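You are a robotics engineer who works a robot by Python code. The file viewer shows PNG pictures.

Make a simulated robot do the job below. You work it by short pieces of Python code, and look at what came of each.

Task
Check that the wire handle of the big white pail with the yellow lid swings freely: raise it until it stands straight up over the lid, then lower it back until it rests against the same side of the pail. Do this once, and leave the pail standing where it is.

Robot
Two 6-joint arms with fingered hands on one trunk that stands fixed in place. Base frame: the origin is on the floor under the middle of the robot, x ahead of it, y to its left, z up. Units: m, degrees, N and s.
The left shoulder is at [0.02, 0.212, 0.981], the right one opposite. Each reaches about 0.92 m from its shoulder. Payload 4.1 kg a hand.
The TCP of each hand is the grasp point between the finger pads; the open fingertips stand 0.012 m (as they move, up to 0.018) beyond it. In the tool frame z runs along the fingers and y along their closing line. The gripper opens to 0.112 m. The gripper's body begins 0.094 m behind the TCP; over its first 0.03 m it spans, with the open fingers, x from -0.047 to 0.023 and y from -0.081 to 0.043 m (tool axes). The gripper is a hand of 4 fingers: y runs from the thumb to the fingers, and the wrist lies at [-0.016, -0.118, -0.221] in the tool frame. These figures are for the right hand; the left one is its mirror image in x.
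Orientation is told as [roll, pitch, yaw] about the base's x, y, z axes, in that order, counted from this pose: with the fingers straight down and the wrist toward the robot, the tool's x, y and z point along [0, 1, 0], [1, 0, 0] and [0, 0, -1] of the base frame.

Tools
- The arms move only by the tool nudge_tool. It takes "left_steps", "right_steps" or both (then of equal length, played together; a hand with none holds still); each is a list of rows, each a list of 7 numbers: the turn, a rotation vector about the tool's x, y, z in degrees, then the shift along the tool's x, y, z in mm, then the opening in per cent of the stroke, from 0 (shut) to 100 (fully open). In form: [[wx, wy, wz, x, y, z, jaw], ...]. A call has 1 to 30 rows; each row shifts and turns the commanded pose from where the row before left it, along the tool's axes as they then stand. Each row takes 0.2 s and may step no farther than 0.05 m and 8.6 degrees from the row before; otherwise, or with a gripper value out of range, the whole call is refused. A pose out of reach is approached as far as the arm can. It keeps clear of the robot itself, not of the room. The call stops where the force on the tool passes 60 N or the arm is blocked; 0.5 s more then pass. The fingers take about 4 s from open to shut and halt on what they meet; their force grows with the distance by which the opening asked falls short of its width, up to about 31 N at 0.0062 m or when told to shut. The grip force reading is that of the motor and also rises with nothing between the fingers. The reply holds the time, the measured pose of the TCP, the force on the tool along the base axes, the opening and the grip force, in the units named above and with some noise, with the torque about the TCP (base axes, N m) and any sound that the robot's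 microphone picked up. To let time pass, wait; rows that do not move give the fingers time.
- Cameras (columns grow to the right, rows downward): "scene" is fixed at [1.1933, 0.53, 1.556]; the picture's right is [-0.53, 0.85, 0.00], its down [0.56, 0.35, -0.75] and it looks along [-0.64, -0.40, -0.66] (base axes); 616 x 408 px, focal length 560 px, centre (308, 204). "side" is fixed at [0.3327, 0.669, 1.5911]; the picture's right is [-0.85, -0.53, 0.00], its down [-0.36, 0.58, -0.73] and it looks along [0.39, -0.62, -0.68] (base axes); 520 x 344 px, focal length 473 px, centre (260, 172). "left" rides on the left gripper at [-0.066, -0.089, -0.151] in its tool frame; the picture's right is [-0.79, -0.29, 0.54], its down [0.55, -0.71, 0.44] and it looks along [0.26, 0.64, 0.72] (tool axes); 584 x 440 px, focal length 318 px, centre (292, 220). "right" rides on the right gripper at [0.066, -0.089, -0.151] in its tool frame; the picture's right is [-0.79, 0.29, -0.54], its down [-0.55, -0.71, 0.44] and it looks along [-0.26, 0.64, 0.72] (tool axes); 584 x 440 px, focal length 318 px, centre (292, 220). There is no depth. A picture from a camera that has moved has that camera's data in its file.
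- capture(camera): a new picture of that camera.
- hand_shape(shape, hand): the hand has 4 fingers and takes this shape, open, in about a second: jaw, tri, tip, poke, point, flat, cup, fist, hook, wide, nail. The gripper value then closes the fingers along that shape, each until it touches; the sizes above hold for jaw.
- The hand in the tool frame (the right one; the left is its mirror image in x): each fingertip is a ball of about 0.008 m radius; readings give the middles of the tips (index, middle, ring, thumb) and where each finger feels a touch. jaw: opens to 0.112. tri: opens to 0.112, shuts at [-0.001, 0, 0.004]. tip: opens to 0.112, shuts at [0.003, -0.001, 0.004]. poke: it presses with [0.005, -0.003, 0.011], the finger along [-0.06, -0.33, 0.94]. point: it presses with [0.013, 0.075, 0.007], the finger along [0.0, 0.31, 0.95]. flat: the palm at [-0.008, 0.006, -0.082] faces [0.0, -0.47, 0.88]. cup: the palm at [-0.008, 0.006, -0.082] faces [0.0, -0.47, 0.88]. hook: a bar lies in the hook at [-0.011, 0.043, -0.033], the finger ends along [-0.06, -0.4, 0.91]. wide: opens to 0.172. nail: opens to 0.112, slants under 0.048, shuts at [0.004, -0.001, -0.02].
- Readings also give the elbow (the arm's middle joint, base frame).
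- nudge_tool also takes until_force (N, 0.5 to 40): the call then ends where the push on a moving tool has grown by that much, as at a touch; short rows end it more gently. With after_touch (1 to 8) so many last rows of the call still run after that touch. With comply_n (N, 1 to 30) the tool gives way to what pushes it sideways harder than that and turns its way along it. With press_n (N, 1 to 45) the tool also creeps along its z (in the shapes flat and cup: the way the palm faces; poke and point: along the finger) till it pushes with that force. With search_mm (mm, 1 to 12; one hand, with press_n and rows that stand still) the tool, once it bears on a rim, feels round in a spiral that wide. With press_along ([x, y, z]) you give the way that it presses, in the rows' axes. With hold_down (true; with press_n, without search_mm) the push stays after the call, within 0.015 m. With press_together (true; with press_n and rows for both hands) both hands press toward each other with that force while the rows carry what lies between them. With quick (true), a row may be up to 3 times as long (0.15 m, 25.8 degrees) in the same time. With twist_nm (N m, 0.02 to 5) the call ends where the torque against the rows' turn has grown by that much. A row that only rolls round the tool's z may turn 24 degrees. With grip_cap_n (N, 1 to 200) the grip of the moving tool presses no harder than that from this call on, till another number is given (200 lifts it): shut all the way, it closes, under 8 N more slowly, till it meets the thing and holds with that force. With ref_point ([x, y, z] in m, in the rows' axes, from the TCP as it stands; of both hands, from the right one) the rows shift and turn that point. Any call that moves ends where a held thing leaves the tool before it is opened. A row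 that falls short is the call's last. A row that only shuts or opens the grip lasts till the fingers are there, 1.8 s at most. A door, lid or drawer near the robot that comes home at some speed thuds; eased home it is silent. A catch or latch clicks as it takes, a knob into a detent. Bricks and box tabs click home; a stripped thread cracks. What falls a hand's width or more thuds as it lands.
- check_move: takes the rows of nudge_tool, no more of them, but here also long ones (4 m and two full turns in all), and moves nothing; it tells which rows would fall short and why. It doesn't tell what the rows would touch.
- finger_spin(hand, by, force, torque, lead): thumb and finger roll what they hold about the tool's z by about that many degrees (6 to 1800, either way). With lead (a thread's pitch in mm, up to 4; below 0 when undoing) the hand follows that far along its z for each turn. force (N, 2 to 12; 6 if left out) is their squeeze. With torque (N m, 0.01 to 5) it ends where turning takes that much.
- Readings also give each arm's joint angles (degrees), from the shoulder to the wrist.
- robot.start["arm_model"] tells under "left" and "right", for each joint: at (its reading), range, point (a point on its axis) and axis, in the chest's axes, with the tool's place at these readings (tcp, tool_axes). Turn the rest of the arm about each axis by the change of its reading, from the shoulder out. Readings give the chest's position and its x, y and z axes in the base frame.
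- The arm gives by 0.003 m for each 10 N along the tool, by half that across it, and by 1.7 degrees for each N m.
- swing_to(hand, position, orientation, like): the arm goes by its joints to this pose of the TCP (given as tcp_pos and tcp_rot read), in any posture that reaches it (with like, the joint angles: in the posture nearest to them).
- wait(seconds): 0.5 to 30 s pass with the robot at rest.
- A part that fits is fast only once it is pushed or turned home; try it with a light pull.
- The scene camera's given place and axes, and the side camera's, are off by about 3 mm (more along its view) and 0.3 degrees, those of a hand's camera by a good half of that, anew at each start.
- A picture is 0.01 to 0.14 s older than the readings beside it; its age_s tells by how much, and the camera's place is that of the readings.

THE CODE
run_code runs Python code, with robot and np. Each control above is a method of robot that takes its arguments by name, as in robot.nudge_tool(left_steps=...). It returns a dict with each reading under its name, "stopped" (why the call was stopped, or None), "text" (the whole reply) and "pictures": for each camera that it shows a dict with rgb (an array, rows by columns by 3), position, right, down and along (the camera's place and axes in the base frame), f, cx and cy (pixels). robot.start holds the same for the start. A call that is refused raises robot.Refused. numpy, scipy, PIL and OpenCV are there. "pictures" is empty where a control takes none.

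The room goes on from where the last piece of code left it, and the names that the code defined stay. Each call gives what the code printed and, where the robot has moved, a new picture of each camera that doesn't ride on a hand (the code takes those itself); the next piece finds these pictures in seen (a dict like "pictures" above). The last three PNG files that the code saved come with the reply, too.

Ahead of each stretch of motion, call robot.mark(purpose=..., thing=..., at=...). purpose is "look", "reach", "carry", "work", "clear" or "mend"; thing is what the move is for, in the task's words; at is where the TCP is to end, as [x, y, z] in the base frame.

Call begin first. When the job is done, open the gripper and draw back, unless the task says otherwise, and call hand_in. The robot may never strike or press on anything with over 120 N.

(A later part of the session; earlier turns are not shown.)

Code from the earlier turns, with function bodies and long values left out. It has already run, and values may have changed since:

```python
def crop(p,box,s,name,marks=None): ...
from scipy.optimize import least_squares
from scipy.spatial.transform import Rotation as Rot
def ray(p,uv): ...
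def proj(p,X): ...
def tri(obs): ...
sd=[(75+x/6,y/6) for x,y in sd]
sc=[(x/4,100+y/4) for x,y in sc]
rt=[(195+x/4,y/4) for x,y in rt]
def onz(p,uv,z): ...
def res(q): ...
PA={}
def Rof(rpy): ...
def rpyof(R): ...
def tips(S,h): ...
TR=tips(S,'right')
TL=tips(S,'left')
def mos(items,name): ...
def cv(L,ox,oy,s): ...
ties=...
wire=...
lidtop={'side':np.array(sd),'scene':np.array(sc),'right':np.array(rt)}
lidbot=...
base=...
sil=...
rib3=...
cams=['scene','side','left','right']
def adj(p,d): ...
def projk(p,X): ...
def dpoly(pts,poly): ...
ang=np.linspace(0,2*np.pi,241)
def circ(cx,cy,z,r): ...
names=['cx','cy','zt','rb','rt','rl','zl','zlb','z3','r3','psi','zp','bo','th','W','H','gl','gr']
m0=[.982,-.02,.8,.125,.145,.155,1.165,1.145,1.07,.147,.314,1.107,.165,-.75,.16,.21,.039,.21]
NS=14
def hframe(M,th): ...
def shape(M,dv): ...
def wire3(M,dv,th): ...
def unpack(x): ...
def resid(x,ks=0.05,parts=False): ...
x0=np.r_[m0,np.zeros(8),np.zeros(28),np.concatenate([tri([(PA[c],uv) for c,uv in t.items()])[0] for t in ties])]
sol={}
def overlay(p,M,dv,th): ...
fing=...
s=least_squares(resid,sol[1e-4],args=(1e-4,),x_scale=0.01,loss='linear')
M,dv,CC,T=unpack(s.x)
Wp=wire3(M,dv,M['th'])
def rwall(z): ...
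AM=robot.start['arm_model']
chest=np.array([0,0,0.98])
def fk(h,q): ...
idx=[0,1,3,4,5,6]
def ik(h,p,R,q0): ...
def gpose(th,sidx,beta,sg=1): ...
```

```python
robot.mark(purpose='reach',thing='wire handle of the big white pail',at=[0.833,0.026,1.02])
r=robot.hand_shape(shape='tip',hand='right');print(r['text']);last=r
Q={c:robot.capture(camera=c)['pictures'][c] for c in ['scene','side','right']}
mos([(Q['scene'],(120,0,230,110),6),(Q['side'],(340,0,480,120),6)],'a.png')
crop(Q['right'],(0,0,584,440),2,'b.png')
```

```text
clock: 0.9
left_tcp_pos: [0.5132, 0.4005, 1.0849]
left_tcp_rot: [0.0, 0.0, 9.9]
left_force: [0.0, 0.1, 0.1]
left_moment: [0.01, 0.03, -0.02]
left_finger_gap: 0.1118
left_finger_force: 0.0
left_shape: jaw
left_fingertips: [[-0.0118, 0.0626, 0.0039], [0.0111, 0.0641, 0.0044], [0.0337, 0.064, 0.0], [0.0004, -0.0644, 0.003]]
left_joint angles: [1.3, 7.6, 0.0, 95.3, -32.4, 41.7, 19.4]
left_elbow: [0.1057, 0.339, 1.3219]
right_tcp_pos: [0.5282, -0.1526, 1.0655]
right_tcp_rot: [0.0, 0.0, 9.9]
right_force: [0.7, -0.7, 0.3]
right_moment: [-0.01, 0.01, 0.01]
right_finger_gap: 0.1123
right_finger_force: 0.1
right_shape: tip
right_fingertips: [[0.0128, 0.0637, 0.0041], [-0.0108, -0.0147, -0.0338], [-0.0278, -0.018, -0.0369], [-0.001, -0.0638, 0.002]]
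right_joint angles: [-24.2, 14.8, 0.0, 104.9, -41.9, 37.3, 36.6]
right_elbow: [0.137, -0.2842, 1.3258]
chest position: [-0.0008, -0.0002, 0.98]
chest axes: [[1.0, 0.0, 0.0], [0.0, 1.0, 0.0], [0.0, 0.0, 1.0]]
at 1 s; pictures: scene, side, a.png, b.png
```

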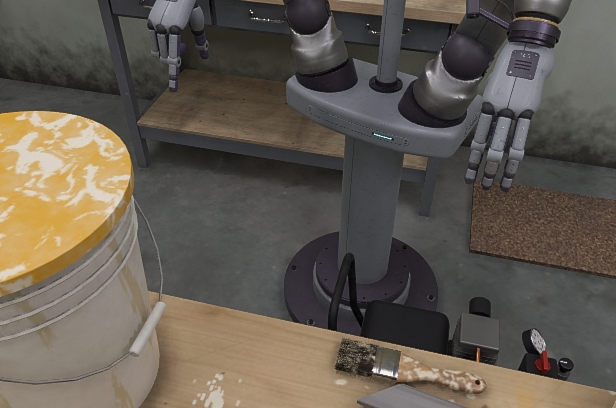

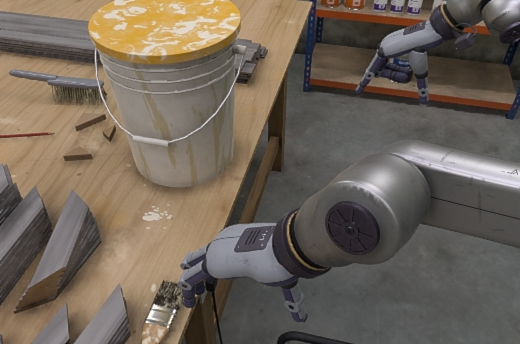

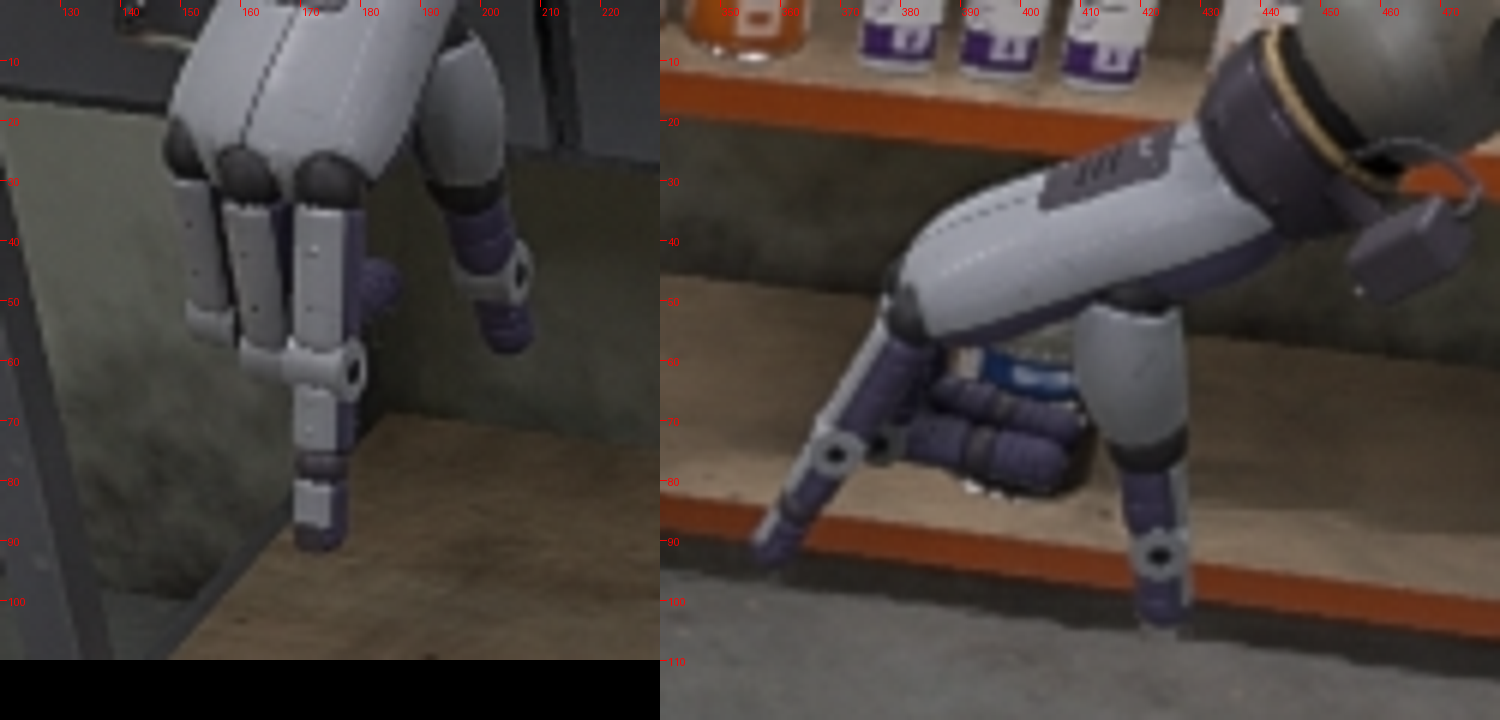

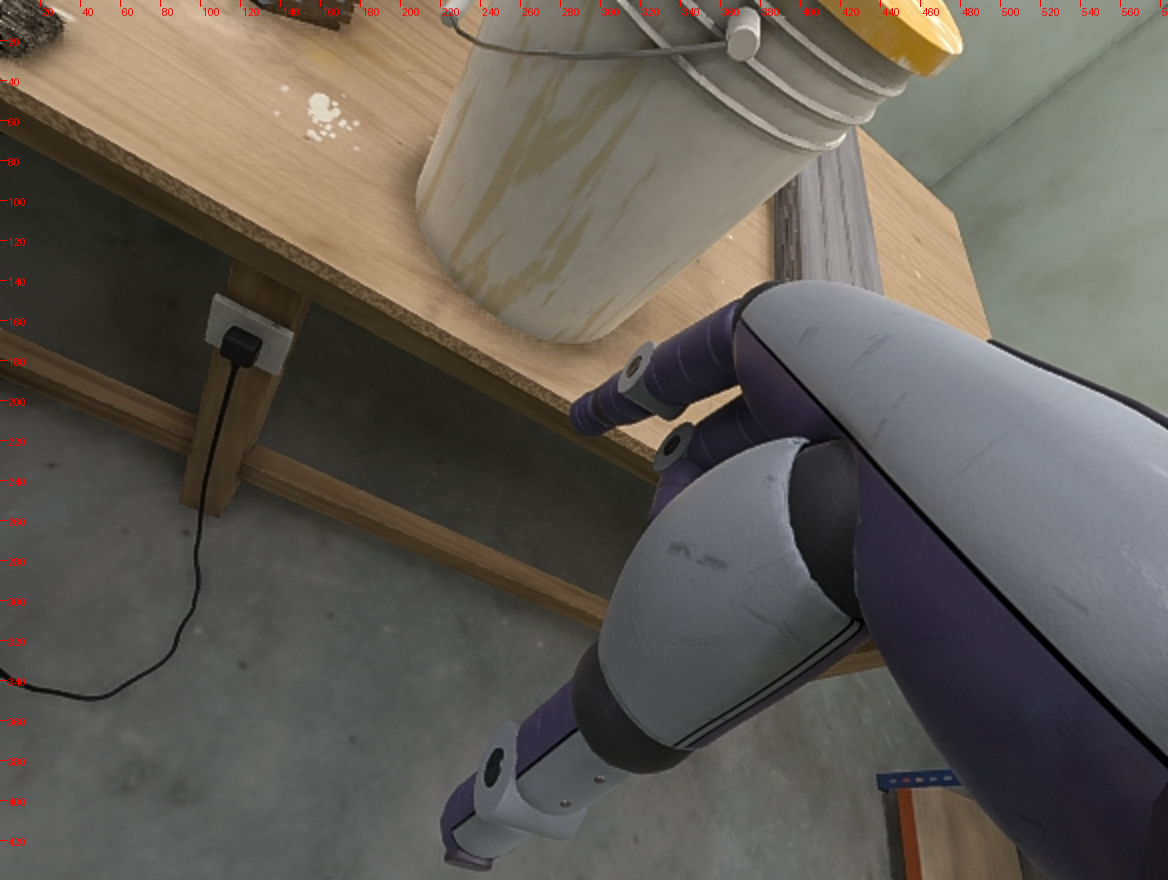

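```python
def wpose(th,sidx,rho,phi,gam=0,hold=(0.003,-0.001,-0.006),M=None):
    M=M or globals()['M']
    a,r=shape(M,dv);f=lambda s:np.array([np.interp(s,range(15),a),np.interp(s,range(15),r)])
    ag,rg=f(sidx);t=f(sidx+.25)-f(sidx-.25);t/=np.linalg.norm(t)
    C,u,er,et=hframe(M,np.radians(th));w=t[0]*u+t[1]*er
    R=np.c_[w,et,np.cross(w,et)]@Rot.from_euler('XYZ',[rho,phi,gam],degrees=True).as_matrix()
    return C+ag*u+rg*er-R@np.array(hold),R
def handpts(g=0):
    segs=[((.005,.008+g/2,.004),(.01,.025+g/3,-.035),.0085),((.01,.025+g/3,-.035),(.012,.03,-.075),.011),((0,-.009-g/2,.003),(0,-.035-g/4,-.045),.009),((0,-.035-g/4,-.045),(0,-.04,-.09),.018),
    ((-.011,.035,-.024),(-.011,-.015,-.034),.009),((-.034,.033,-.032),(-.028,-.018,-.037),.009),((.066,-.089,-.151),(.07,-.1,-.17),.025)]
    return np.array([[*(np.array(a)*(1-t)+np.array(b)*t),r,k] for k,(a,b,r) in enumerate(segs) for t in np.linspace(0,1,25)])
def sdf(X):
    rr=np.hypot(X[:,0]-M['cx'],X[:,1]-M['cy']);z=X[:,2]
    def box(dr,dz):return np.where((dr>0)&(dz>0),np.hypot(dr,dz),np.maximum(dr,dz))
    return np.minimum.reduce([box(rr-rwall(z),z-M['zlb']),box(rr-rwall(z)-.004,np.abs(z-1.108)-.037),box(rr-M['rl'],np.abs(z-(M['zl']+M['zlb'])/2)-(M['zl']-M['zlb'])/2)])
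def clear(p,R,th,g=0):
    H=handpts(g);X=p+H[:,:3]@R.T;c=sdf(X)-H[:,3]
    W=wire3(M,dv,np.radians(th));Wd=np.array([np.interp(np.linspace(0,6,300),range(15),W[:,i]) for i in range(3)]).T
    d=np.linalg.norm(X[:,None]-Wd[None],axis=-1).min(1)-H[:,3]-.002
    return round(c.min()*1000,1),int(H[c.argmin(),4]),[round(float(d[H[:,4]==k].min()*1000),1) for k in(0,2,4,5)]
for sidx,rho,phi in [(2.7,15,15),(2.7,20,20),(2.7,12,20),(2.9,15,22),(2.6,15,15)]:
    q=np.array([-9,71,0,62,-45,-65,-34.]);print(sidx,rho,phi)
    for th in [-45,-30,-15,0,15,22,28,35,45,60,75,90,93]:
        p,R=wpose(th,sidx,rho,phi);q,e=ik('right',p,R,q);print('  ',th,p,q.round(0),round(e,1),*clear(p,R,th))
```

```text
2.7 15 15
   -45 [0.832  0.0207 1.0253] [-18.  70.   0.  65. -16. -61. -52.] 0.0 6.0 2 [1.4, 0.6, 9.4, 9.7]
   -30 [0.8261 0.039  1.05  ] [-22.  69.   0.  63.  -5. -60. -45.] 0.0 16.9 2 [1.4, 0.6, 9.4, 9.7]
   -15 [0.8224 0.0506 1.0789] [-26.  68.   0.  59.   7. -57. -39.] 0.0 20.8 2 [1.4, 0.6, 9.4, 9.7]
   0 [0.8211 0.0547 1.11  ] [-28.  66.   0.  54.  19. -52. -34.] 0.0 20.2 5 [1.4, 0.6, 9.4, 9.7]
   15 [0.8223 0.051  1.1411] [-30.  64.   0.  48.  32. -46. -33.] 0.0 8.7 0 [1.4, 0.6, 9.4, 9.7]
   22 [0.8237 0.0466 1.1551] [-30.  64.   0.  44.  40. -43. -33.] 0.0 5.0 0 [1.4, 0.6, 9.4, 9.7]
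   28 [0.8253 0.0416 1.1665] [-30.  63.   0.  41.  46. -40. -35.] 0.0 7.1 0 [1.4, 0.6, 9.4, 9.7]
   35 [0.8276 0.0344 1.1791] [-30.  63.   0.  37.  55. -37. -38.] 0.0 7.3 2 [1.4, 0.6, 9.4, 9.7]
   45 [0.8317 0.0217 1.1952] [-28.  62.   0.  30.  70. -34. -44.] 0.0 18.7 2 [1.4, 0.6, 9.4, 9.7]
   60 [ 0.8393 -0.0019  1.2144] [-25.  63.   0.  20.  96. -32. -57.] 0.0 32.7 5 [1.4, 0.6, 9.4, 9.7]
   75 [ 0.8482 -0.0294  1.2266] [-20.  68.   0.   2. 125. -36. -74.] 1.8 35.6 5 [1.4, 0.6, 9.4, 9.7]
   90 [ 0.8578 -0.0589  1.2309] [-16.  66.   0.   4. 138. -37. -71.] 9.8 30.0 5 [1.4, 0.6, 9.4, 9.7]
   93 [ 0.8597 -0.0649  1.2308] [-15.  65.   0.   4. 140. -37. -70.] 11.2 28.4 5 [1.4, 0.6, 9.4, 9.7]
2.7 20 20
   -45 [0.8323 0.0207 1.0245] [-19.  67.   0.  67. -13. -54. -49.] 0.0 6.7 2 [1.3, 0.7, 7.6, 6.5]
   -30 [0.8263 0.0393 1.0493] [-22.  66.   0.  65.  -3. -53. -42.] 0.0 17.7 2 [1.3, 0.7, 7.6, 6.5]
   -15 [0.8225 0.051  1.0782] [-25.  65.   0.  61.   7. -50. -35.] 0.0 21.0 0 [1.3, 0.7, 7.6, 6.5]
   0 [0.8211 0.0553 1.1094] [-28.  63.   0.  56.  18. -45. -29.] 0.0 13.4 5 [1.3, 0.7, 7.6, 6.5]
   15 [0.8223 0.0517 1.1407] [-29.  62.   0.  50.  30. -39. -27.] 0.0 8.8 5 [1.3, 0.7, 7.6, 6.5]
   22 [0.8237 0.0474 1.1547] [-29.  61.   0.  47.  37. -36. -27.] 0.0 5.2 0 [1.3, 0.7, 7.6, 6.5]
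   28 [0.8253 0.0424 1.1662] [-29.  60.   0.  44.  44. -34. -28.] 0.0 7.0 0 [1.3, 0.7, 7.6, 6.5]
   35 [0.8276 0.0352 1.1789] [-28.  60.   0.  40.  53. -31. -31.] 0.0 8.4 2 [1.3, 0.7, 7.6, 6.5]
   45 [0.8317 0.0225 1.1951] [-26.  59.   0.  34.  68. -27. -37.] 0.0 19.3 2 [1.3, 0.7, 7.6, 6.5]
   60 [ 0.8393 -0.001   1.2146] [-23.  59.   0.  26.  95. -24. -50.] 0.0 28.6 5 [1.3, 0.7, 7.6, 6.5]
   75 [ 0.8482 -0.0286  1.227 ] [-18.  61.   0.  18. 122. -25. -63.] 0.0 31.0 5 [1.3, 0.7, 7.6, 6.5]
   90 [ 0.8578 -0.0583  1.2314] [-14.  66.   0.   5. 146. -32. -74.] 1.6 24.9 5 [1.3, 0.7, 7.6, 6.5]
   93 [ 0.8598 -0.0643  1.2313] [-13.  66.   0.   6. 148. -32. -73.] 2.9 23.1 5 [1.3, 0.7, 7.6, 6.5]
2.7 12 20
   -45 [0.8322 0.0214 1.0252] [-16.  69.   0.  66. -24. -60. -45.] 0.0 5.6 2 [1.3, 0.7, 7.6, 6.6]
   -30 [0.8263 0.0397 1.0501] [-20.  69.   0.  64. -13. -60. -38.] 0.0 16.6 2 [1.3, 0.7, 7.6, 6.6]
   -15 [0.8225 0.0512 1.0791] [-23.  68.   0.  61.  -2. -59. -31.] 0.0 20.5 2 [1.3, 0.7, 7.6, 6.6]
   0 [0.8212 0.0553 1.1103] [-26.  66.   0.  57.   9. -55. -25.] 0.0 18.4 5 [1.3, 0.7, 7.6, 6.6]
   15 [0.8225 0.0514 1.1416] [-28.  65.   0.  51.  22. -49. -21.] 0.0 9.5 0 [1.3, 0.7, 7.6, 6.6]
   22 [0.8239 0.047  1.1556] [-29.  64.   0.  48.  28. -46. -21.] 0.0 5.8 0 [1.3, 0.7, 7.6, 6.6]
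   28 [0.8255 0.042  1.167 ] [-29.  64.   0.  45.  34. -44. -21.] 0.0 7.9 2 [1.3, 0.7, 7.6, 6.6]
   35 [0.8279 0.0347 1.1796] [-29.  63.   0.  41.  41. -41. -22.] 0.0 7.3 2 [1.3, 0.7, 7.6, 6.6]
   45 [0.832  0.0219 1.1958] [-29.  62.   0.  36.  54. -37. -26.] 0.0 19.2 2 [1.3, 0.7, 7.6, 6.6]
   60 [ 0.8397 -0.0018  1.215 ] [-26.  62.   0.  26.  77. -32. -36.] 0.0 28.9 5 [1.3, 0.7, 7.6, 6.6]
   75 [ 0.8486 -0.0294  1.2272] [-22.  64.   0.  15. 104. -32. -51.] 0.0 33.4 5 [1.3, 0.7, 7.6, 6.6]
   90 [ 0.8582 -0.0591  1.2314] [-18.  67.   0.   3. 129. -35. -61.] 4.3 27.9 5 [1.3, 0.7, 7.6, 6.6]
   93 [ 0.8602 -0.0651  1.2312] [-17.  67.   0.   3. 131. -36. -61.] 5.8 26.3 5 [1.3, 0.7, 7.6, 6.6]
2.9 15 22
   -45 [0.8342 0.0278 1.0191] [-17.  70.   0.  64. -19. -59. -48.] 0.0 6.1 2 [1.3, 0.7, 8.0, 6.0]
   -30 [0.8278 0.0474 1.0457] [-22.  70.   0.  62.  -7. -59. -40.] 0.0 18.6 2 [1.3, 0.7, 8.0, 6.0]
   -15 [0.8238 0.0599 1.0767] [-25.  68.   0.  59.   4. -56. -34.] 0.0 23.7 2 [1.3, 0.7, 8.0, 6.0]
   0 [0.8224 0.0642 1.11  ] [-28.  67.   0.  54.  15. -51. -29.] 0.0 18.3 5 [1.3, 0.7, 8.0, 6.0]
   15 [0.8237 0.0602 1.1434] [-30.  65.   0.  47.  29. -45. -27.] 0.0 11.9 0 [1.3, 0.7, 8.0, 6.0]
   22 [0.8252 0.0556 1.1583] [-30.  64.   0.  44.  36. -42. -28.] 0.0 8.3 0 [1.3, 0.7, 8.0, 6.0]
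   28 [0.8269 0.0502 1.1705] [-30.  64.   0.  40.  42. -39. -29.] 0.0 10.4 2 [1.3, 0.7, 8.0, 6.0]
   35 [0.8295 0.0425 1.184 ] [-30.  63.   0.  36.  51. -36. -32.] 0.0 11.8 2 [1.3, 0.7, 8.0, 6.0]
   45 [0.8339 0.0288 1.2013] [-28.  63.   0.  29.  66. -33. -38.] 0.0 24.9 2 [1.3, 0.7, 8.0, 6.0]
   60 [0.842  0.0036 1.2219] [-25.  64.   0.  18.  94. -30. -53.] 0.0 35.0 5 [1.3, 0.7, 8.0, 6.0]
   75 [ 0.8516 -0.0259  1.235 ] [-20.  68.   0.   2. 123. -33. -70.] 3.0 40.5 5 [1.3, 0.7, 8.0, 6.0]
   90 [ 0.8618 -0.0576  1.2396] [-16.  66.   0.   4. 136. -34. -66.] 11.2 34.8 5 [1.3, 0.7, 8.0, 6.0]
   93 [ 0.8639 -0.064   1.2394] [-16.  66.   0.   4. 138. -34. -66.] 12.6 32.9 5 [1.3, 0.7, 8.0, 6.0]
2.6 15 15
   -45 [0.831  0.0173 1.0282] [-18.  69.   0.  66. -16. -62. -52.] 0.0 6.1 2 [1.4, 0.6, 9.4, 10.6]
   -30 [0.8253 0.035  1.0521] [-22.  69.   0.  64.  -5. -61. -45.] 0.0 16.2 2 [1.4, 0.6, 9.4, 10.6]
   -15 [0.8217 0.0462 1.08  ] [-25.  67.   0.  60.   6. -57. -38.] 0.0 19.6 0 [1.4, 0.6, 9.4, 10.6]
   0 [0.8204 0.0501 1.11  ] [-28.  66.   0.  56.  18. -53. -34.] 0.0 19.8 0 [1.4, 0.6, 9.4, 10.6]
   15 [0.8216 0.0466 1.1401] [-30.  64.   0.  49.  32. -46. -32.] 0.0 7.4 0 [1.4, 0.6, 9.4, 10.6]
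   22 [0.8229 0.0424 1.1535] [-30.  63.   0.  46.  39. -43. -32.] 0.0 3.9 0 [1.4, 0.6, 9.4, 10.6]
   28 [0.8245 0.0375 1.1646] [-30.  62.   0.  42.  45. -41. -33.] 0.0 5.1 0 [1.4, 0.6, 9.4, 10.6]
   35 [0.8267 0.0306 1.1767] [-29.  62.   0.  38.  54. -38. -36.] 0.0 5.6 2 [1.4, 0.6, 9.4, 10.6]
   45 [0.8307 0.0183 1.1923] [-28.  61.   0.  32.  68. -34. -42.] 0.0 15.8 2 [1.4, 0.6, 9.4, 10.6]
   60 [ 0.8381 -0.0044  1.2109] [-25.  61.   0.  23.  93. -32. -54.] 0.0 30.2 5 [1.4, 0.6, 9.4, 10.6]
   75 [ 0.8467 -0.031   1.2226] [-20.  65.   0.   9. 121. -35. -69.] 0.0 32.1 5 [1.4, 0.6, 9.4, 10.6]
   90 [ 0.8559 -0.0595  1.2268] [-16.  66.   0.   4. 138. -37. -71.] 7.0 26.7 5 [1.4, 0.6, 9.4, 10.6]
   93 [ 0.8577 -0.0653  1.2266] [-15.  65.   0.   4. 140. -37. -70.] 8.4 25.2 5 [1.4, 0.6, 9.4, 10.6]
at 1 s; pictures: none, as the robot has not moved
```

```python
for sidx in [2.3,2.5,2.7]:
  for rho,phi,gam in [(15,20,0),(18,25,0),(18,25,-10),(18,22,-20),(22,25,-15),(18,30,0)]:
    p,R=wpose(91,sidx,rho,phi,gam);q,e=ik('right',p,R,[-22,60,0,25,100,-30,-50]);print(sidx,rho,phi,gam,p,q.round(0),round(e,1),*clear(p,R,91))
pg,Rg=wpose(np.degrees(M['th']),2.75,18,18)
pp=pg-0.14*Rg[:,2]
qp,e=ik('right',pp,Rg,[-18,60,0,90,-16,-61,-52]);print(pg,pp,rpyof(Rg),qp,e)
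q0=np.array(last['right_joint angles'])
for t in np.linspace(0,1,11):
    p,R,pts=fk('right',q0+(qp-q0)*t);print(p,pts[3],pts[5],clear(p,R,-45,0.112)[:2])
```

```text
2.3 15 20 0 [ 0.851  -0.063   1.2148] [-17.  59.   0.  22. 121. -29. -49.] 0.0 14.6 5 [1.3, 0.7, 8.7, 10.1]
2.3 18 25 0 [ 0.8512 -0.0626  1.2153] [-16.  57.   0.  28. 113. -22. -36.] 0.0 9.2 5 [1.1, 0.7, 7.1, 6.6]
2.3 18 25 -10 [ 0.8515 -0.063   1.2155] [-18.  57.   0.  31.  89. -20. -20.] 0.0 13.7 5 [0.3, 0.5, 7.6, 7.3]
2.3 18 22 -20 [ 0.8516 -0.0635  1.2154] [-19.  56.   0.  34.  74. -19. -16.] 0.0 21.3 5 [-0.7, -0.1, 9.0, 9.8]
2.3 22 25 -15 [ 0.8514 -0.0628  1.2156] [-17.  56.   0.  34.  79. -15. -13.] 0.0 14.3 5 [-0.2, 0.3, 7.8, 7.5]
2.3 18 30 0 [ 0.8514 -0.0625  1.2159] [-18.  57.   0.  31.  95. -21. -15.] 0.0 5.6 5 [0.9, 0.7, 5.3, 3.1]
2.5 15 20 0 [ 0.8549 -0.0619  1.2231] [-17.  62.   0.  13. 129. -31. -58.] 0.0 19.6 5 [1.3, 0.7, 7.6, 8.3]
2.5 18 25 0 [ 0.855  -0.0615  1.2236] [-16.  59.   0.  23. 120. -23. -44.] 0.0 14.9 5 [1.1, 0.7, 5.7, 4.9]
2.5 18 25 -10 [ 0.8553 -0.0619  1.2238] [-17.  58.   0.  27.  98. -20. -30.] 0.0 20.2 5 [0.3, 0.5, 6.2, 5.6]
2.5 18 22 -20 [ 0.8555 -0.0624  1.2237] [-18.  58.   0.  29.  84. -18. -26.] 0.0 27.5 5 [-0.7, -0.1, 7.7, 8.1]
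2.5 22 25 -15 [ 0.8553 -0.0617  1.2239] [-16.  57.   0.  29.  91. -14. -25.] 0.0 21.5 5 [-0.2, 0.3, 6.4, 5.8]
2.5 18 30 0 [ 0.8553 -0.0614  1.2242] [-17.  58.   0.  26. 103. -21. -24.] 0.0 12.1 5 [0.9, 0.7, 3.7, 1.4]
2.7 15 20 0 [ 0.8587 -0.0608  1.2314] [-16.  67.   0.   4. 136. -34. -65.] 3.4 26.2 5 [1.3, 0.7, 7.6, 6.6]
2.7 18 25 0 [ 0.8589 -0.0604  1.2319] [-16.  62.   0.  16. 128. -25. -53.] 0.0 22.3 5 [1.1, 0.7, 5.7, 3.2]
2.7 18 25 -10 [ 0.8592 -0.0608  1.2321] [-17.  60.   0.  22. 107. -20. -40.] 0.0 27.8 5 [0.3, 0.5, 6.2, 3.9]
2.7 18 22 -20 [ 0.8593 -0.0613  1.232 ] [-17.  59.   0.  24.  96. -17. -38.] 0.0 34.3 5 [-0.7, -0.1, 7.7, 6.3]
2.7 22 25 -15 [ 0.8591 -0.0606  1.2322] [-15.  59.   0.  24. 104. -14. -39.] 0.0 29.5 5 [-0.2, 0.3, 6.4, 4.1]
2.7 18 30 0 [ 0.8591 -0.0603  1.2325] [-17.  60.   0.  21. 112. -22. -33.] 0.0 20.1 5 [0.9, 0.7, 3.6, -0.3]
[0.8326 0.0226 1.0235] [0.6938 0.0201 1.0415] [-78.45   -50.2389  82.104 ] [-24.5612  51.4983   0.     105.8532  -5.8051 -79.1771 -58.4159] 2.3699591068849563e-13
[ 0.5291 -0.1522  1.0644] [ 0.1388 -0.282   1.3276] [ 0.4157 -0.1887  1.2858] (np.float64(248.4), 1)
[ 0.5526 -0.1053  1.0504] [ 0.159  -0.2703  1.3223] [ 0.4305 -0.1745  1.2591] (np.float64(223.7), 1)
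[ 0.5743 -0.0622  1.0406] [ 0.1786 -0.2583  1.3155] [ 0.4432 -0.1606  1.2313] (np.float64(206.2), 0)
[ 0.5948 -0.0242  1.0346] [ 0.1976 -0.2461  1.3074] [ 0.4538 -0.1472  1.2025] (np.float64(194.2), 0)
[0.6147 0.0074 1.0321] [ 0.2158 -0.2337  1.2979] [ 0.4621 -0.1344  1.173 ] (np.float64(185.2), 5)
[0.6338 0.0314 1.0322] [ 0.2332 -0.2212  1.2872] [ 0.4682 -0.1221  1.1428] (np.float64(175.2), 5)
[0.652  0.0468 1.0341] [ 0.2497 -0.2087  1.2752] [ 0.4721 -0.1104  1.1123] (np.float64(167.3), 5)
[0.6684 0.0532 1.0369] [ 0.2652 -0.1962  1.262 ] [ 0.4737 -0.0995  1.0815] (np.float64(160.9), 5)
[0.6818 0.0505 1.0395] [ 0.2798 -0.1837  1.2476] [ 0.4731 -0.0894  1.0506] (np.float64(156.5), 0)
[0.6908 0.0391 1.0412] [ 0.2932 -0.1713  1.2322] [ 0.4704 -0.08    1.0198] (np.float64(146.8), 0)
[0.6938 0.0201 1.0415] [ 0.3056 -0.159   1.2157] [ 0.4656 -0.0715  0.9893] (np.float64(139.4), 0)
at 1 s; pictures: none, as the robot has not moved
```

```python
def pose(r):return np.array(r['right_tcp_pos']),Rof(r['right_tcp_rot'])
def rows(p0,R0_,poses,jaws):
    out=[]
    for (p,R),j in zip(poses,jaws):
        out.append([*map(float,np.degrees(Rot.from_matrix(R0_.T@R).as_rotvec())),*map(float,R0_.T@(p-p0)*1000),float(j)]);p0,R0_=p,R
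    return out
def show(r):print('\n'.join(l for l in r['text'].split('\n') if not l.startswith(('left','chest'))),'\nstopped:',r['stopped'])
robot.mark(purpose='reach',thing='wire handle of the big white pail',at=[float(v) for v in pg])
r=robot.swing_to(hand='right',position=pp.tolist(),orientation=rpyof(Rg).tolist(),like=qp.tolist());show(r);last=r
p1,R1=pose(r)
if r['stopped'] is None and np.linalg.norm(p1-pp)<0.006 and np.abs(np.array(r['right_joint angles'])-qp).max()<10:
    n=16;tt=np.linspace(0,1,n+1)[1:];ss=0.5*tt+0.5*(3*tt**2-2*tt**3)
    pn=pg-0.04*Rg[:,2]
    r=robot.nudge_tool(right_steps=rows(pp,Rg,[(pp+(pn-pp)*s_,Rg) for s_ in ss],100+(16-100)*tt));show(r);last=r;cmd=(pn,Rg)
    print(pn)
Q={c:robot.capture(camera=c)['pictures'][c] for c in ['scene','side','right']}
crop(Q['side'],(180,30,380,190),6,'a.png')
crop(Q['right'],(0,0,584,440),2,'b.png',overlay(Q['right'],M,dv,M['th']))
```

```text
Traceback (most recent call last):
  File "code13", line 9, in <module>
    r=robot.swing_to(hand='right',position=pp.tolist(),orientation=rpyof(Rg).tolist(),like=qp.tolist());show(r);last=r
Refused: it found no way there; nothing moved
at 1 s; pictures: scene, side
```

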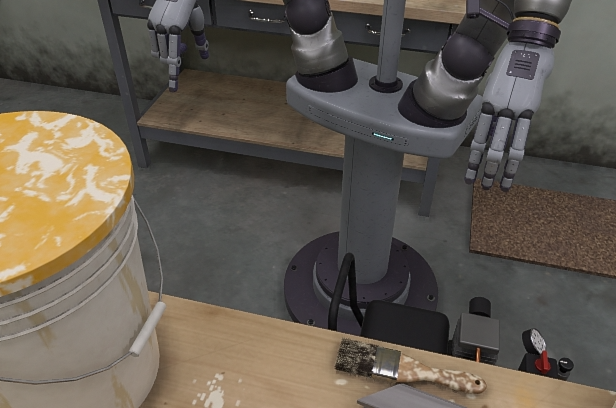

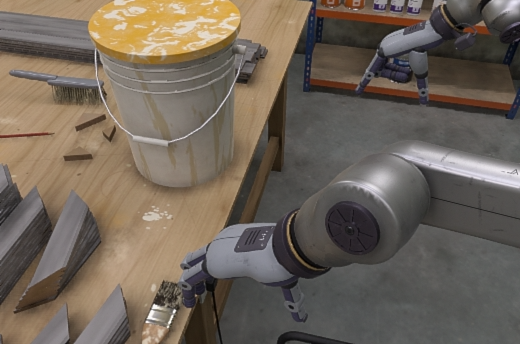

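```python
p0,R0s=pose(last)
def jpath(q0,q1,n):
    return [fk('right',q0+(q1-q0)*t)[:2] for t in np.linspace(0,1,n+1)[1:]]
rw=rows(p0,R0s,jpath(q0,qp,20),np.linspace(100,16,21)[1:])
print(np.array(rw).round(1))
c=robot.check_move(right_steps=rw);print(c.keys());print(c['text'])
pn=pg-0.04*Rg[:,2];qn,e=ik('right',pn,Rg,qp);print(qn)
rw=rows(p0,R0s,jpath(q0,qn,20),np.linspace(100,16,21)[1:])
c=robot.check_move(right_steps=rw);print(c['text'])
```

```text
[[-2.4  0.9 -5.6 21.6 16.9  8.6 95.8]
 [-2.9  0.8 -5.3 19.  16.9  7.5 91.6]
 [-3.2  0.6 -4.9 16.6 17.6  7.5 87.4]
 [-3.5  0.3 -4.5 14.2 17.8  7.5 83.2]
 [-3.8  0.  -4.  11.8 17.7  7.5 79. ]
 [-4.  -0.3 -3.6  9.4 17.3  7.6 74.8]
 [-4.1 -0.7 -3.2  7.2 16.5  7.6 70.6]
 [-4.2 -1.1 -2.8  5.1 15.4  7.5 66.4]
 [-4.2 -1.6 -2.4  3.1 14.1  7.4 62.2]
 [-4.1 -2.  -2.   1.4 12.5  7.2 58. ]
 [-4.  -2.5 -1.7 -0.2 10.8  6.9 53.8]
 [-3.8 -2.9 -1.4 -1.6  8.9  6.5 49.6]
 [-3.5 -3.4 -1.1 -2.8  6.9  6.  45.4]
 [-3.2 -3.8 -0.9 -3.9  4.9  5.4 41.2]
 [-2.9 -4.3 -0.7 -4.8  2.9  4.7 37. ]
 [-2.5 -4.6 -0.6 -5.6  0.9  3.8 32.8]
 [-2.1 -5.  -0.6 -6.3 -1.1  2.9 28.6]
 [-1.7 -5.3 -0.6 -6.9 -3.   1.9 24.4]
 [-1.2 -5.6 -0.6 -7.5 -4.8  0.8 20.2]
 [-0.8 -5.8 -0.7 -8.1 -6.4 -0.3 16. ]]
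dict_keys(['stopped', 'text', 'every row is in reach', 'right fingertips at the last pose, as now bent (base frame)', 'pictures'])
every row is in reach
right fingertips at the last pose, as now bent (base frame): [[0.703, 0.07, 1.082], [0.661, 0.002, 1.041], [0.658, -0.013, 1.05], [0.691, -0.02, 0.992]]
[-19.9515  62.425    0.      79.793  -11.3237 -64.5602 -53.6411]
every row is in reach
right fingertips at the last pose, as now bent (base frame): [[0.802, 0.072, 1.069], [0.76, 0.004, 1.028], [0.757, -0.011, 1.037], [0.79, -0.018, 0.979]]
at 1 s; pictures: scene, side
```

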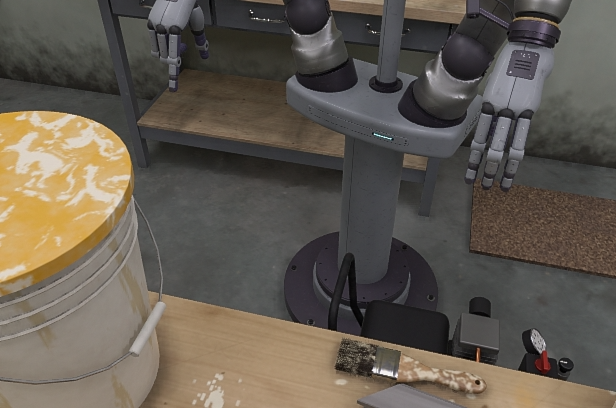

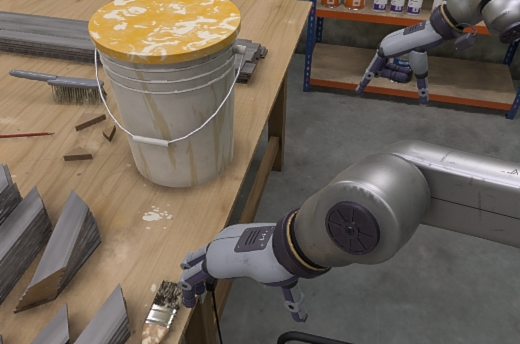

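```python
th0=np.degrees(M['th'])
def sm(t):t=np.clip(t,0,1);return 3*t*t-2*t**3
def arc(th,hold=(0.003,-0.001,-0.006)):
    k=sm((th-30)/60.)
    return wpose(th,2.75-0.1*k,18,18+5*k,-10*k,hold)
n=24;tt=np.linspace(0,1,n+1)[1:];ss=0.4*tt+0.6*sm(tt)
ps=fk('right',q0)[0];B=[ps,ps+np.array([0.07,0.09,-0.01]),pn-0.11*Rg[:,2],pn]
path=[];qq=q0.copy();jw=np.interp(tt,[0,.9,1],[100,16,16])
for s_,j in zip(ss,jw):
    pt=(1-s_)**3*B[0]+3*(1-s_)**2*s_*B[1]+3*(1-s_)*s_**2*B[2]+s_**3*B[3]
    sw=1-(1-s_)**1.4
    qq=qq.copy();qq[4:]=q0[4:]+(qn[4:]-q0[4:])*sw
    def f(x):
        q=qq.copy();q[[0,1,3]]=x;return (fk('right',q)[0]-pt)*1000
    qq[[0,1,3]]=least_squares(f,qq[[0,1,3]]).x
    p,R,_=fk('right',qq);R=Rot.from_matrix(R).as_matrix();path.append((p,R));print(p,qq.round(1),clear(p,R,th0,j*.00112)[0])
path[-1]=(pn,Rg)
rw=rows(p0,R0s,path,jw);a=np.array(rw);print(np.linalg.norm(a[:,:3],axis=1).max(),np.linalg.norm(a[:,3:6],axis=1).max())
print(robot.check_move(right_steps=rw)['text'])
full=path[1::2]+[arc(t) for t in np.linspace(th0,93,18)]
print(robot.check_move(right_steps=rows(p0,R0s,full,[16]*30))['text'])
```

```text
[ 0.5333 -0.1469  1.0638] [-23.8  14.9   0.  105.3 -41.1  34.5  34.1] 245.5
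[ 0.5387 -0.1401  1.063 ] [-23.3  15.    0.  105.8 -40.   30.9  30.9] 241.6
[ 0.5453 -0.1319  1.0621] [-22.8  15.3   0.  106.3 -38.7  26.7  27.2] 237.1
[ 0.553  -0.1226  1.061 ] [-22.2  15.7   0.  106.9 -37.3  21.8  22.9] 232.2
[ 0.5618 -0.1123  1.0597] [-21.6  16.4   0.  107.6 -35.7  16.5  18.2] 227.1
[ 0.5715 -0.1013  1.0584] [-21.   17.4   0.  108.2 -33.9  10.8  13.1] 221.8
[ 0.5822 -0.0898  1.0569] [-20.5  18.6   0.  108.8 -32.1   4.8   7.8] 214.4
[ 0.5937 -0.0779  1.0553] [-20.1  20.1   0.  109.3 -30.3  -1.4   2.3] 206.1
[ 0.606  -0.066   1.0536] [-19.8  21.9   0.  109.6 -28.4  -7.6  -3.2] 195.1
[ 0.6189 -0.0543  1.0518] [-19.6  24.1   0.  109.7 -26.5 -13.8  -8.7] 184.3
[ 0.6324 -0.0429  1.05  ] [-19.5  26.5   0.  109.5 -24.7 -20.  -14.2] 173.9
[ 0.6464 -0.0321  1.0481] [-19.5  29.1   0.  108.9 -22.9 -26.  -19.4] 163.9
[ 0.6607 -0.0221  1.0461] [-19.6  32.    0.  108.  -21.2 -31.7 -24.5] 154.2
[ 0.6752 -0.0131  1.0442] [-19.7  35.    0.  106.7 -19.6 -37.1 -29.3] 145.0
[ 0.6898 -0.005   1.0422] [-19.9  38.2   0.  105.  -18.1 -42.1 -33.7] 134.6
[0.7043 0.0019 1.0403] [-20.1  41.4   0.  102.9 -16.7 -46.7 -37.8] 123.0
[0.7185 0.0077 1.0384] [-20.2  44.6   0.  100.4 -15.5 -50.7 -41.4] 111.6
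[0.7322 0.0123 1.0366] [-20.3  47.8   0.   97.6 -14.4 -54.3 -44.6] 100.4
[0.7453 0.0158 1.0349] [-20.3  50.9   0.   94.6 -13.5 -57.4 -47.3] 89.7
[0.7575 0.0184 1.0333] [-20.3  53.8   0.   91.3 -12.7 -59.9 -49.5] 79.9
[0.7686 0.0201 1.0318] [-20.3  56.5   0.   88.1 -12.1 -61.8 -51.2] 69.4
[0.7783 0.0212 1.0306] [-20.2  58.9   0.   84.9 -11.7 -63.2 -52.5] 59.6
[0.7865 0.0217 1.0295] [-20.1  60.9   0.   82.1 -11.4 -64.1 -53.3] 51.4
[0.793  0.0219 1.0287] [-20.   62.4   0.   79.8 -11.3 -64.6 -53.6] 45.0
5.506771414802708 17.747347760560405
every row is in reach
right fingertips at the last pose, as now bent (base frame): [[0.802, 0.071, 1.069], [0.76, 0.004, 1.028], [0.757, -0.012, 1.037], [0.79, -0.018, 0.979]]
every row is in reach
right fingertips at the last pose, as now bent (base frame): [[0.899, -0.115, 1.241], [0.823, -0.072, 1.219], [0.818, -0.072, 1.202], [0.825, -0.011, 1.23]]
at 1 s; pictures: scene, side
```

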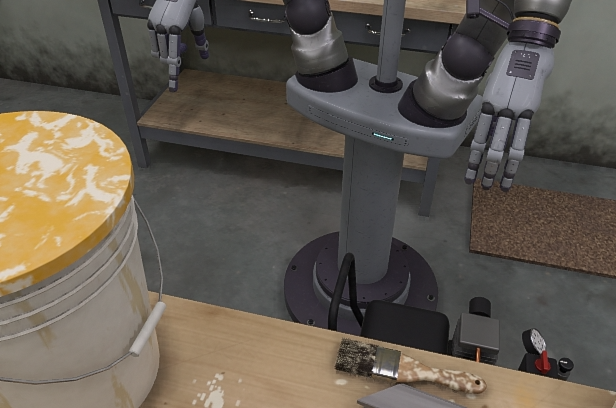

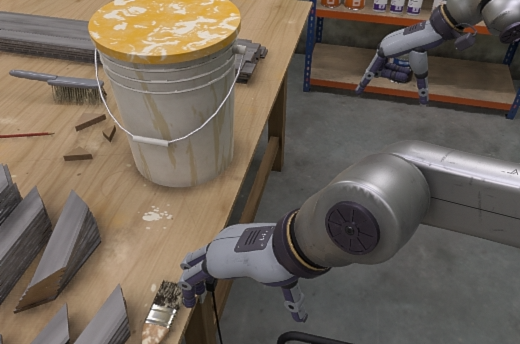

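```python
robot.mark(purpose='reach',thing='wire handle of the big white pail',at=[float(v) for v in pg])
r=robot.nudge_tool(right_steps=rw);show(r);last=r;cmd=(pn,Rg);print(pn,rpyof(Rg))
Q={c:robot.capture(camera=c)['pictures'][c] for c in ['scene','side','right']}
crop(Q['side'],(180,30,380,190),6,'a.png')
crop(Q['right'],(0,0,584,440),2,'b.png',overlay(Q['right'],M,dv,M['th'])+[(*q,'lime') for q in proj(Q['right'],tips(r,'right'))])
```

```text
clock: 6.2
right_tcp_pos: [0.7953, 0.0223, 1.0278]
right_tcp_rot: [-78.2, -50.0, 81.8]
right_force: [0.4, -0.6, 0.5]
right_moment: [-0.06, 0.01, 0.02]
right_finger_gap: 0.0171
right_finger_force: 0.0
right_shape: tip
right_fingertips: [[0.0066, 0.0157, 0.0041], [-0.0114, -0.0162, -0.0344], [-0.0274, -0.0212, -0.0454], [-0.0001, -0.0183, 0.0033]]
right_joint angles: [-19.9, 62.8, 0.0, 79.2, -11.3, -64.1, -53.6]
right_elbow: [0.3466, -0.1483, 1.1511]
right joints allow a turn about the tool's z of: [130.0, -80.0] 
stopped: None
[0.793  0.0219 1.0287] [-78.45   -50.2389  82.104 ]
at 6 s; pictures: scene, side, a.png, b.png
```

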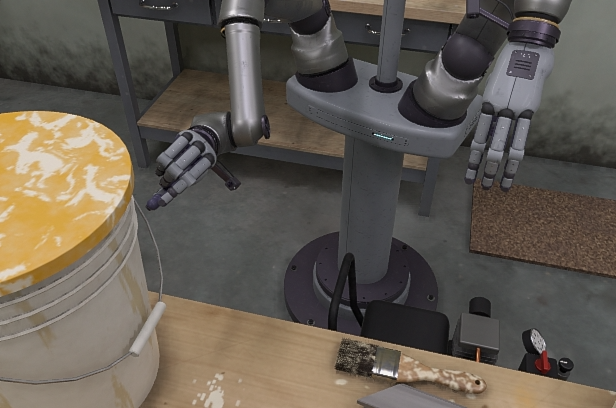

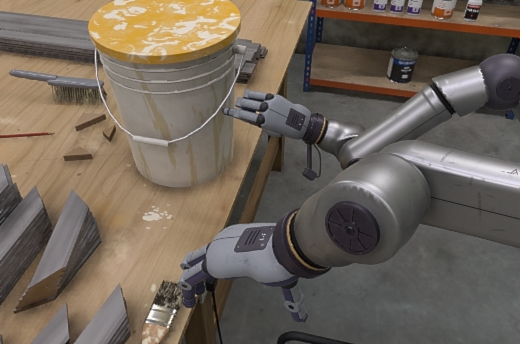

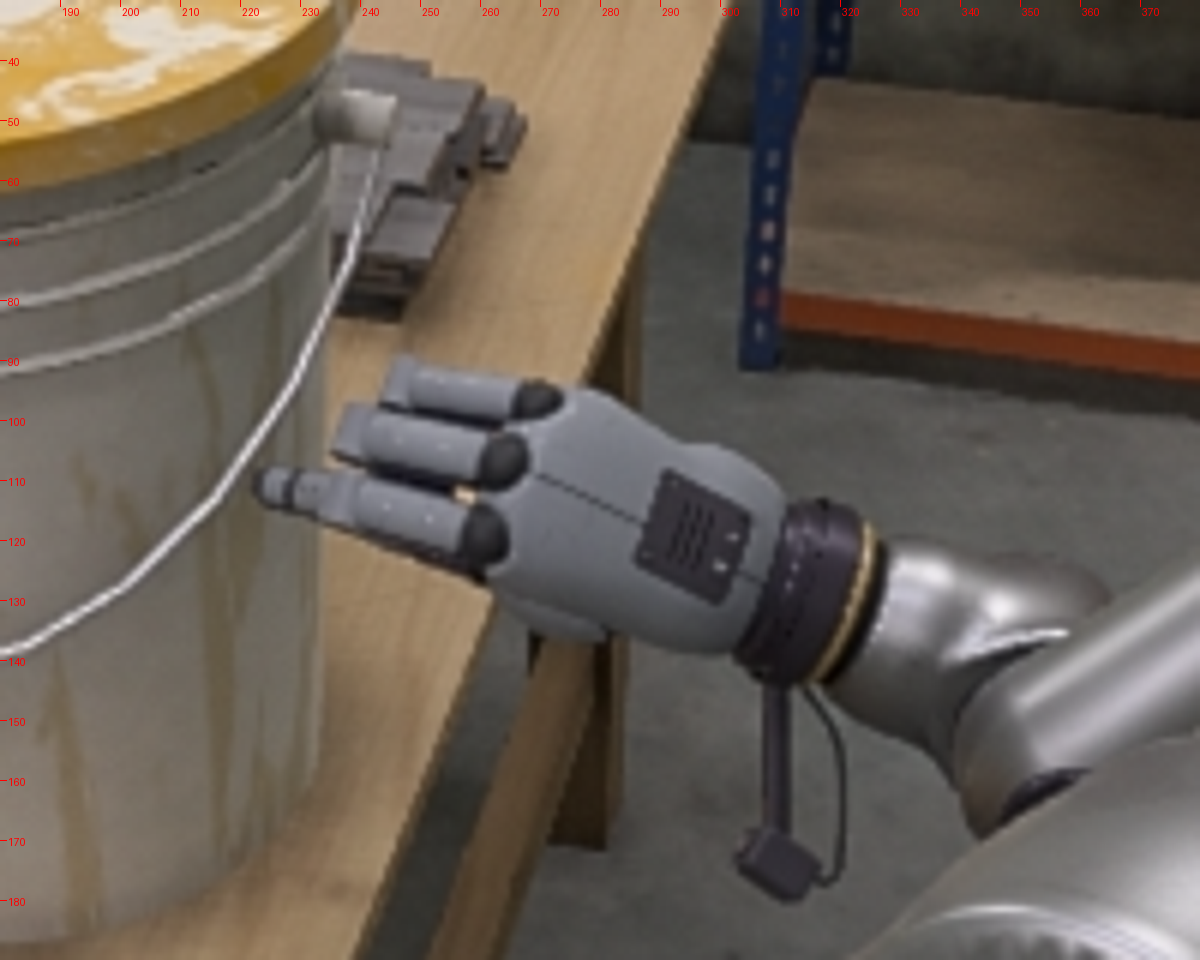

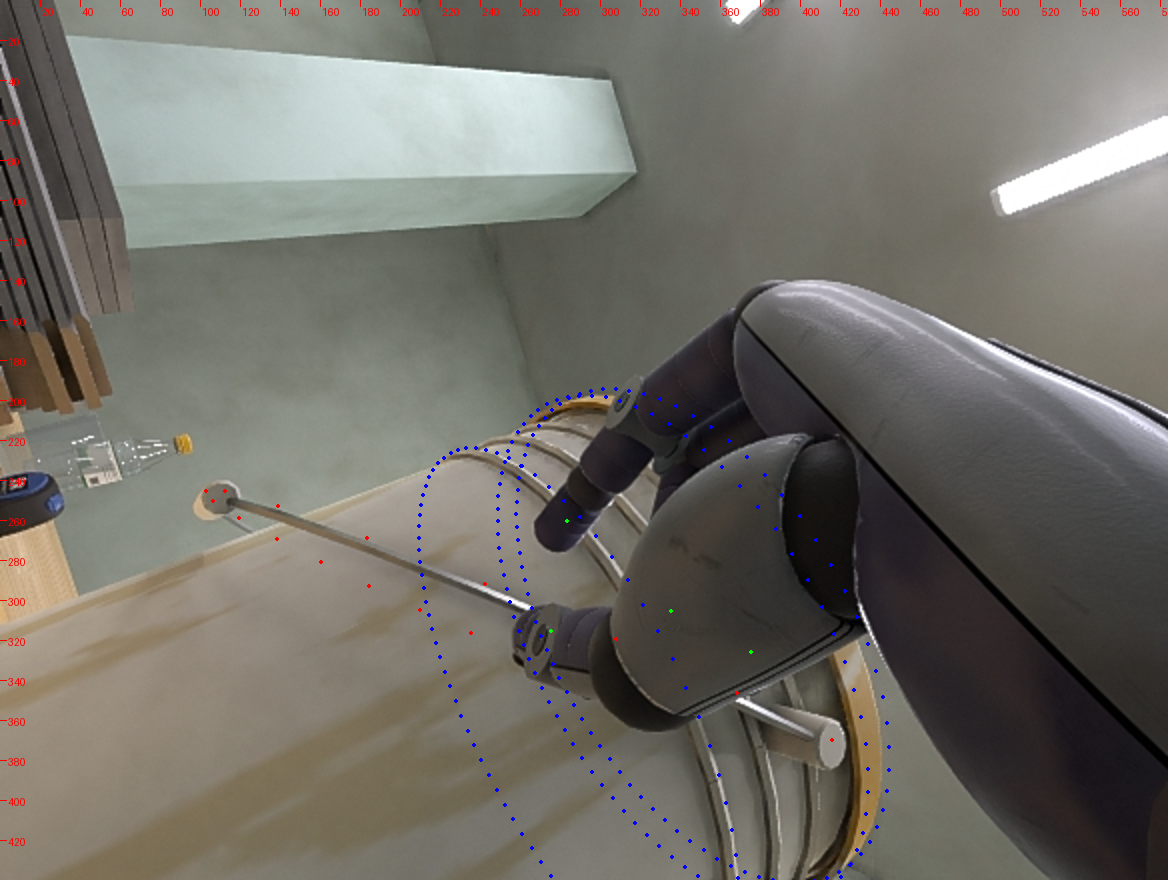

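```python
def avg(c,n=5):
    L=[robot.capture(camera=c)['pictures'][c] for i in range(n)]
    p=dict(L[0]); p['rgb']=np.mean([l['rgb'].astype(float) for l in L],0).round().astype(np.uint8);return p
Q1={c:avg(c) for c in ['scene','side','right']};r1=last;T1=tips(r1,'right')
def bright(p,g=0.7):
    q=dict(p);q['rgb']=(255*(p['rgb']/255.)**g).astype(np.uint8);return q
crop(bright(Q1['right']),(80,180,330,360),5,'a.png')
crop(bright(Q1['right']),(320,290,470,440),7,'b.png')
mos([(bright(Q1['scene']),(125,160,205,240),9,projk(CC['scene'],T1)),(bright(Q1['side']),(200,75,270,145),10,projk(CC['side'],T1))],'c.png')
print(projk(CC['scene'],T1),projk(CC['side'],T1),fk('right',r1['right_joint angles'])[0],r1['chest position'],r1['chest axes'])
```

```text
[[161.4731 200.6243]
 [163.6605 181.8568]
 [159.6597 170.8422]
 [151.9135 204.1178]] [[226.104  110.1592]
 [251.9528 110.9081]
 [260.1253 105.4752]
 [235.2217 112.8365]] [0.7949 0.0224 1.0262] [-0.0007, -0.0002, 0.98] [[1.0, 0.0, -0.0001], [0.0, 1.0, 0.0], [0.0001, 0.0, 1.0]]
at 6 s; pictures: a.png, b.png, c.png
```

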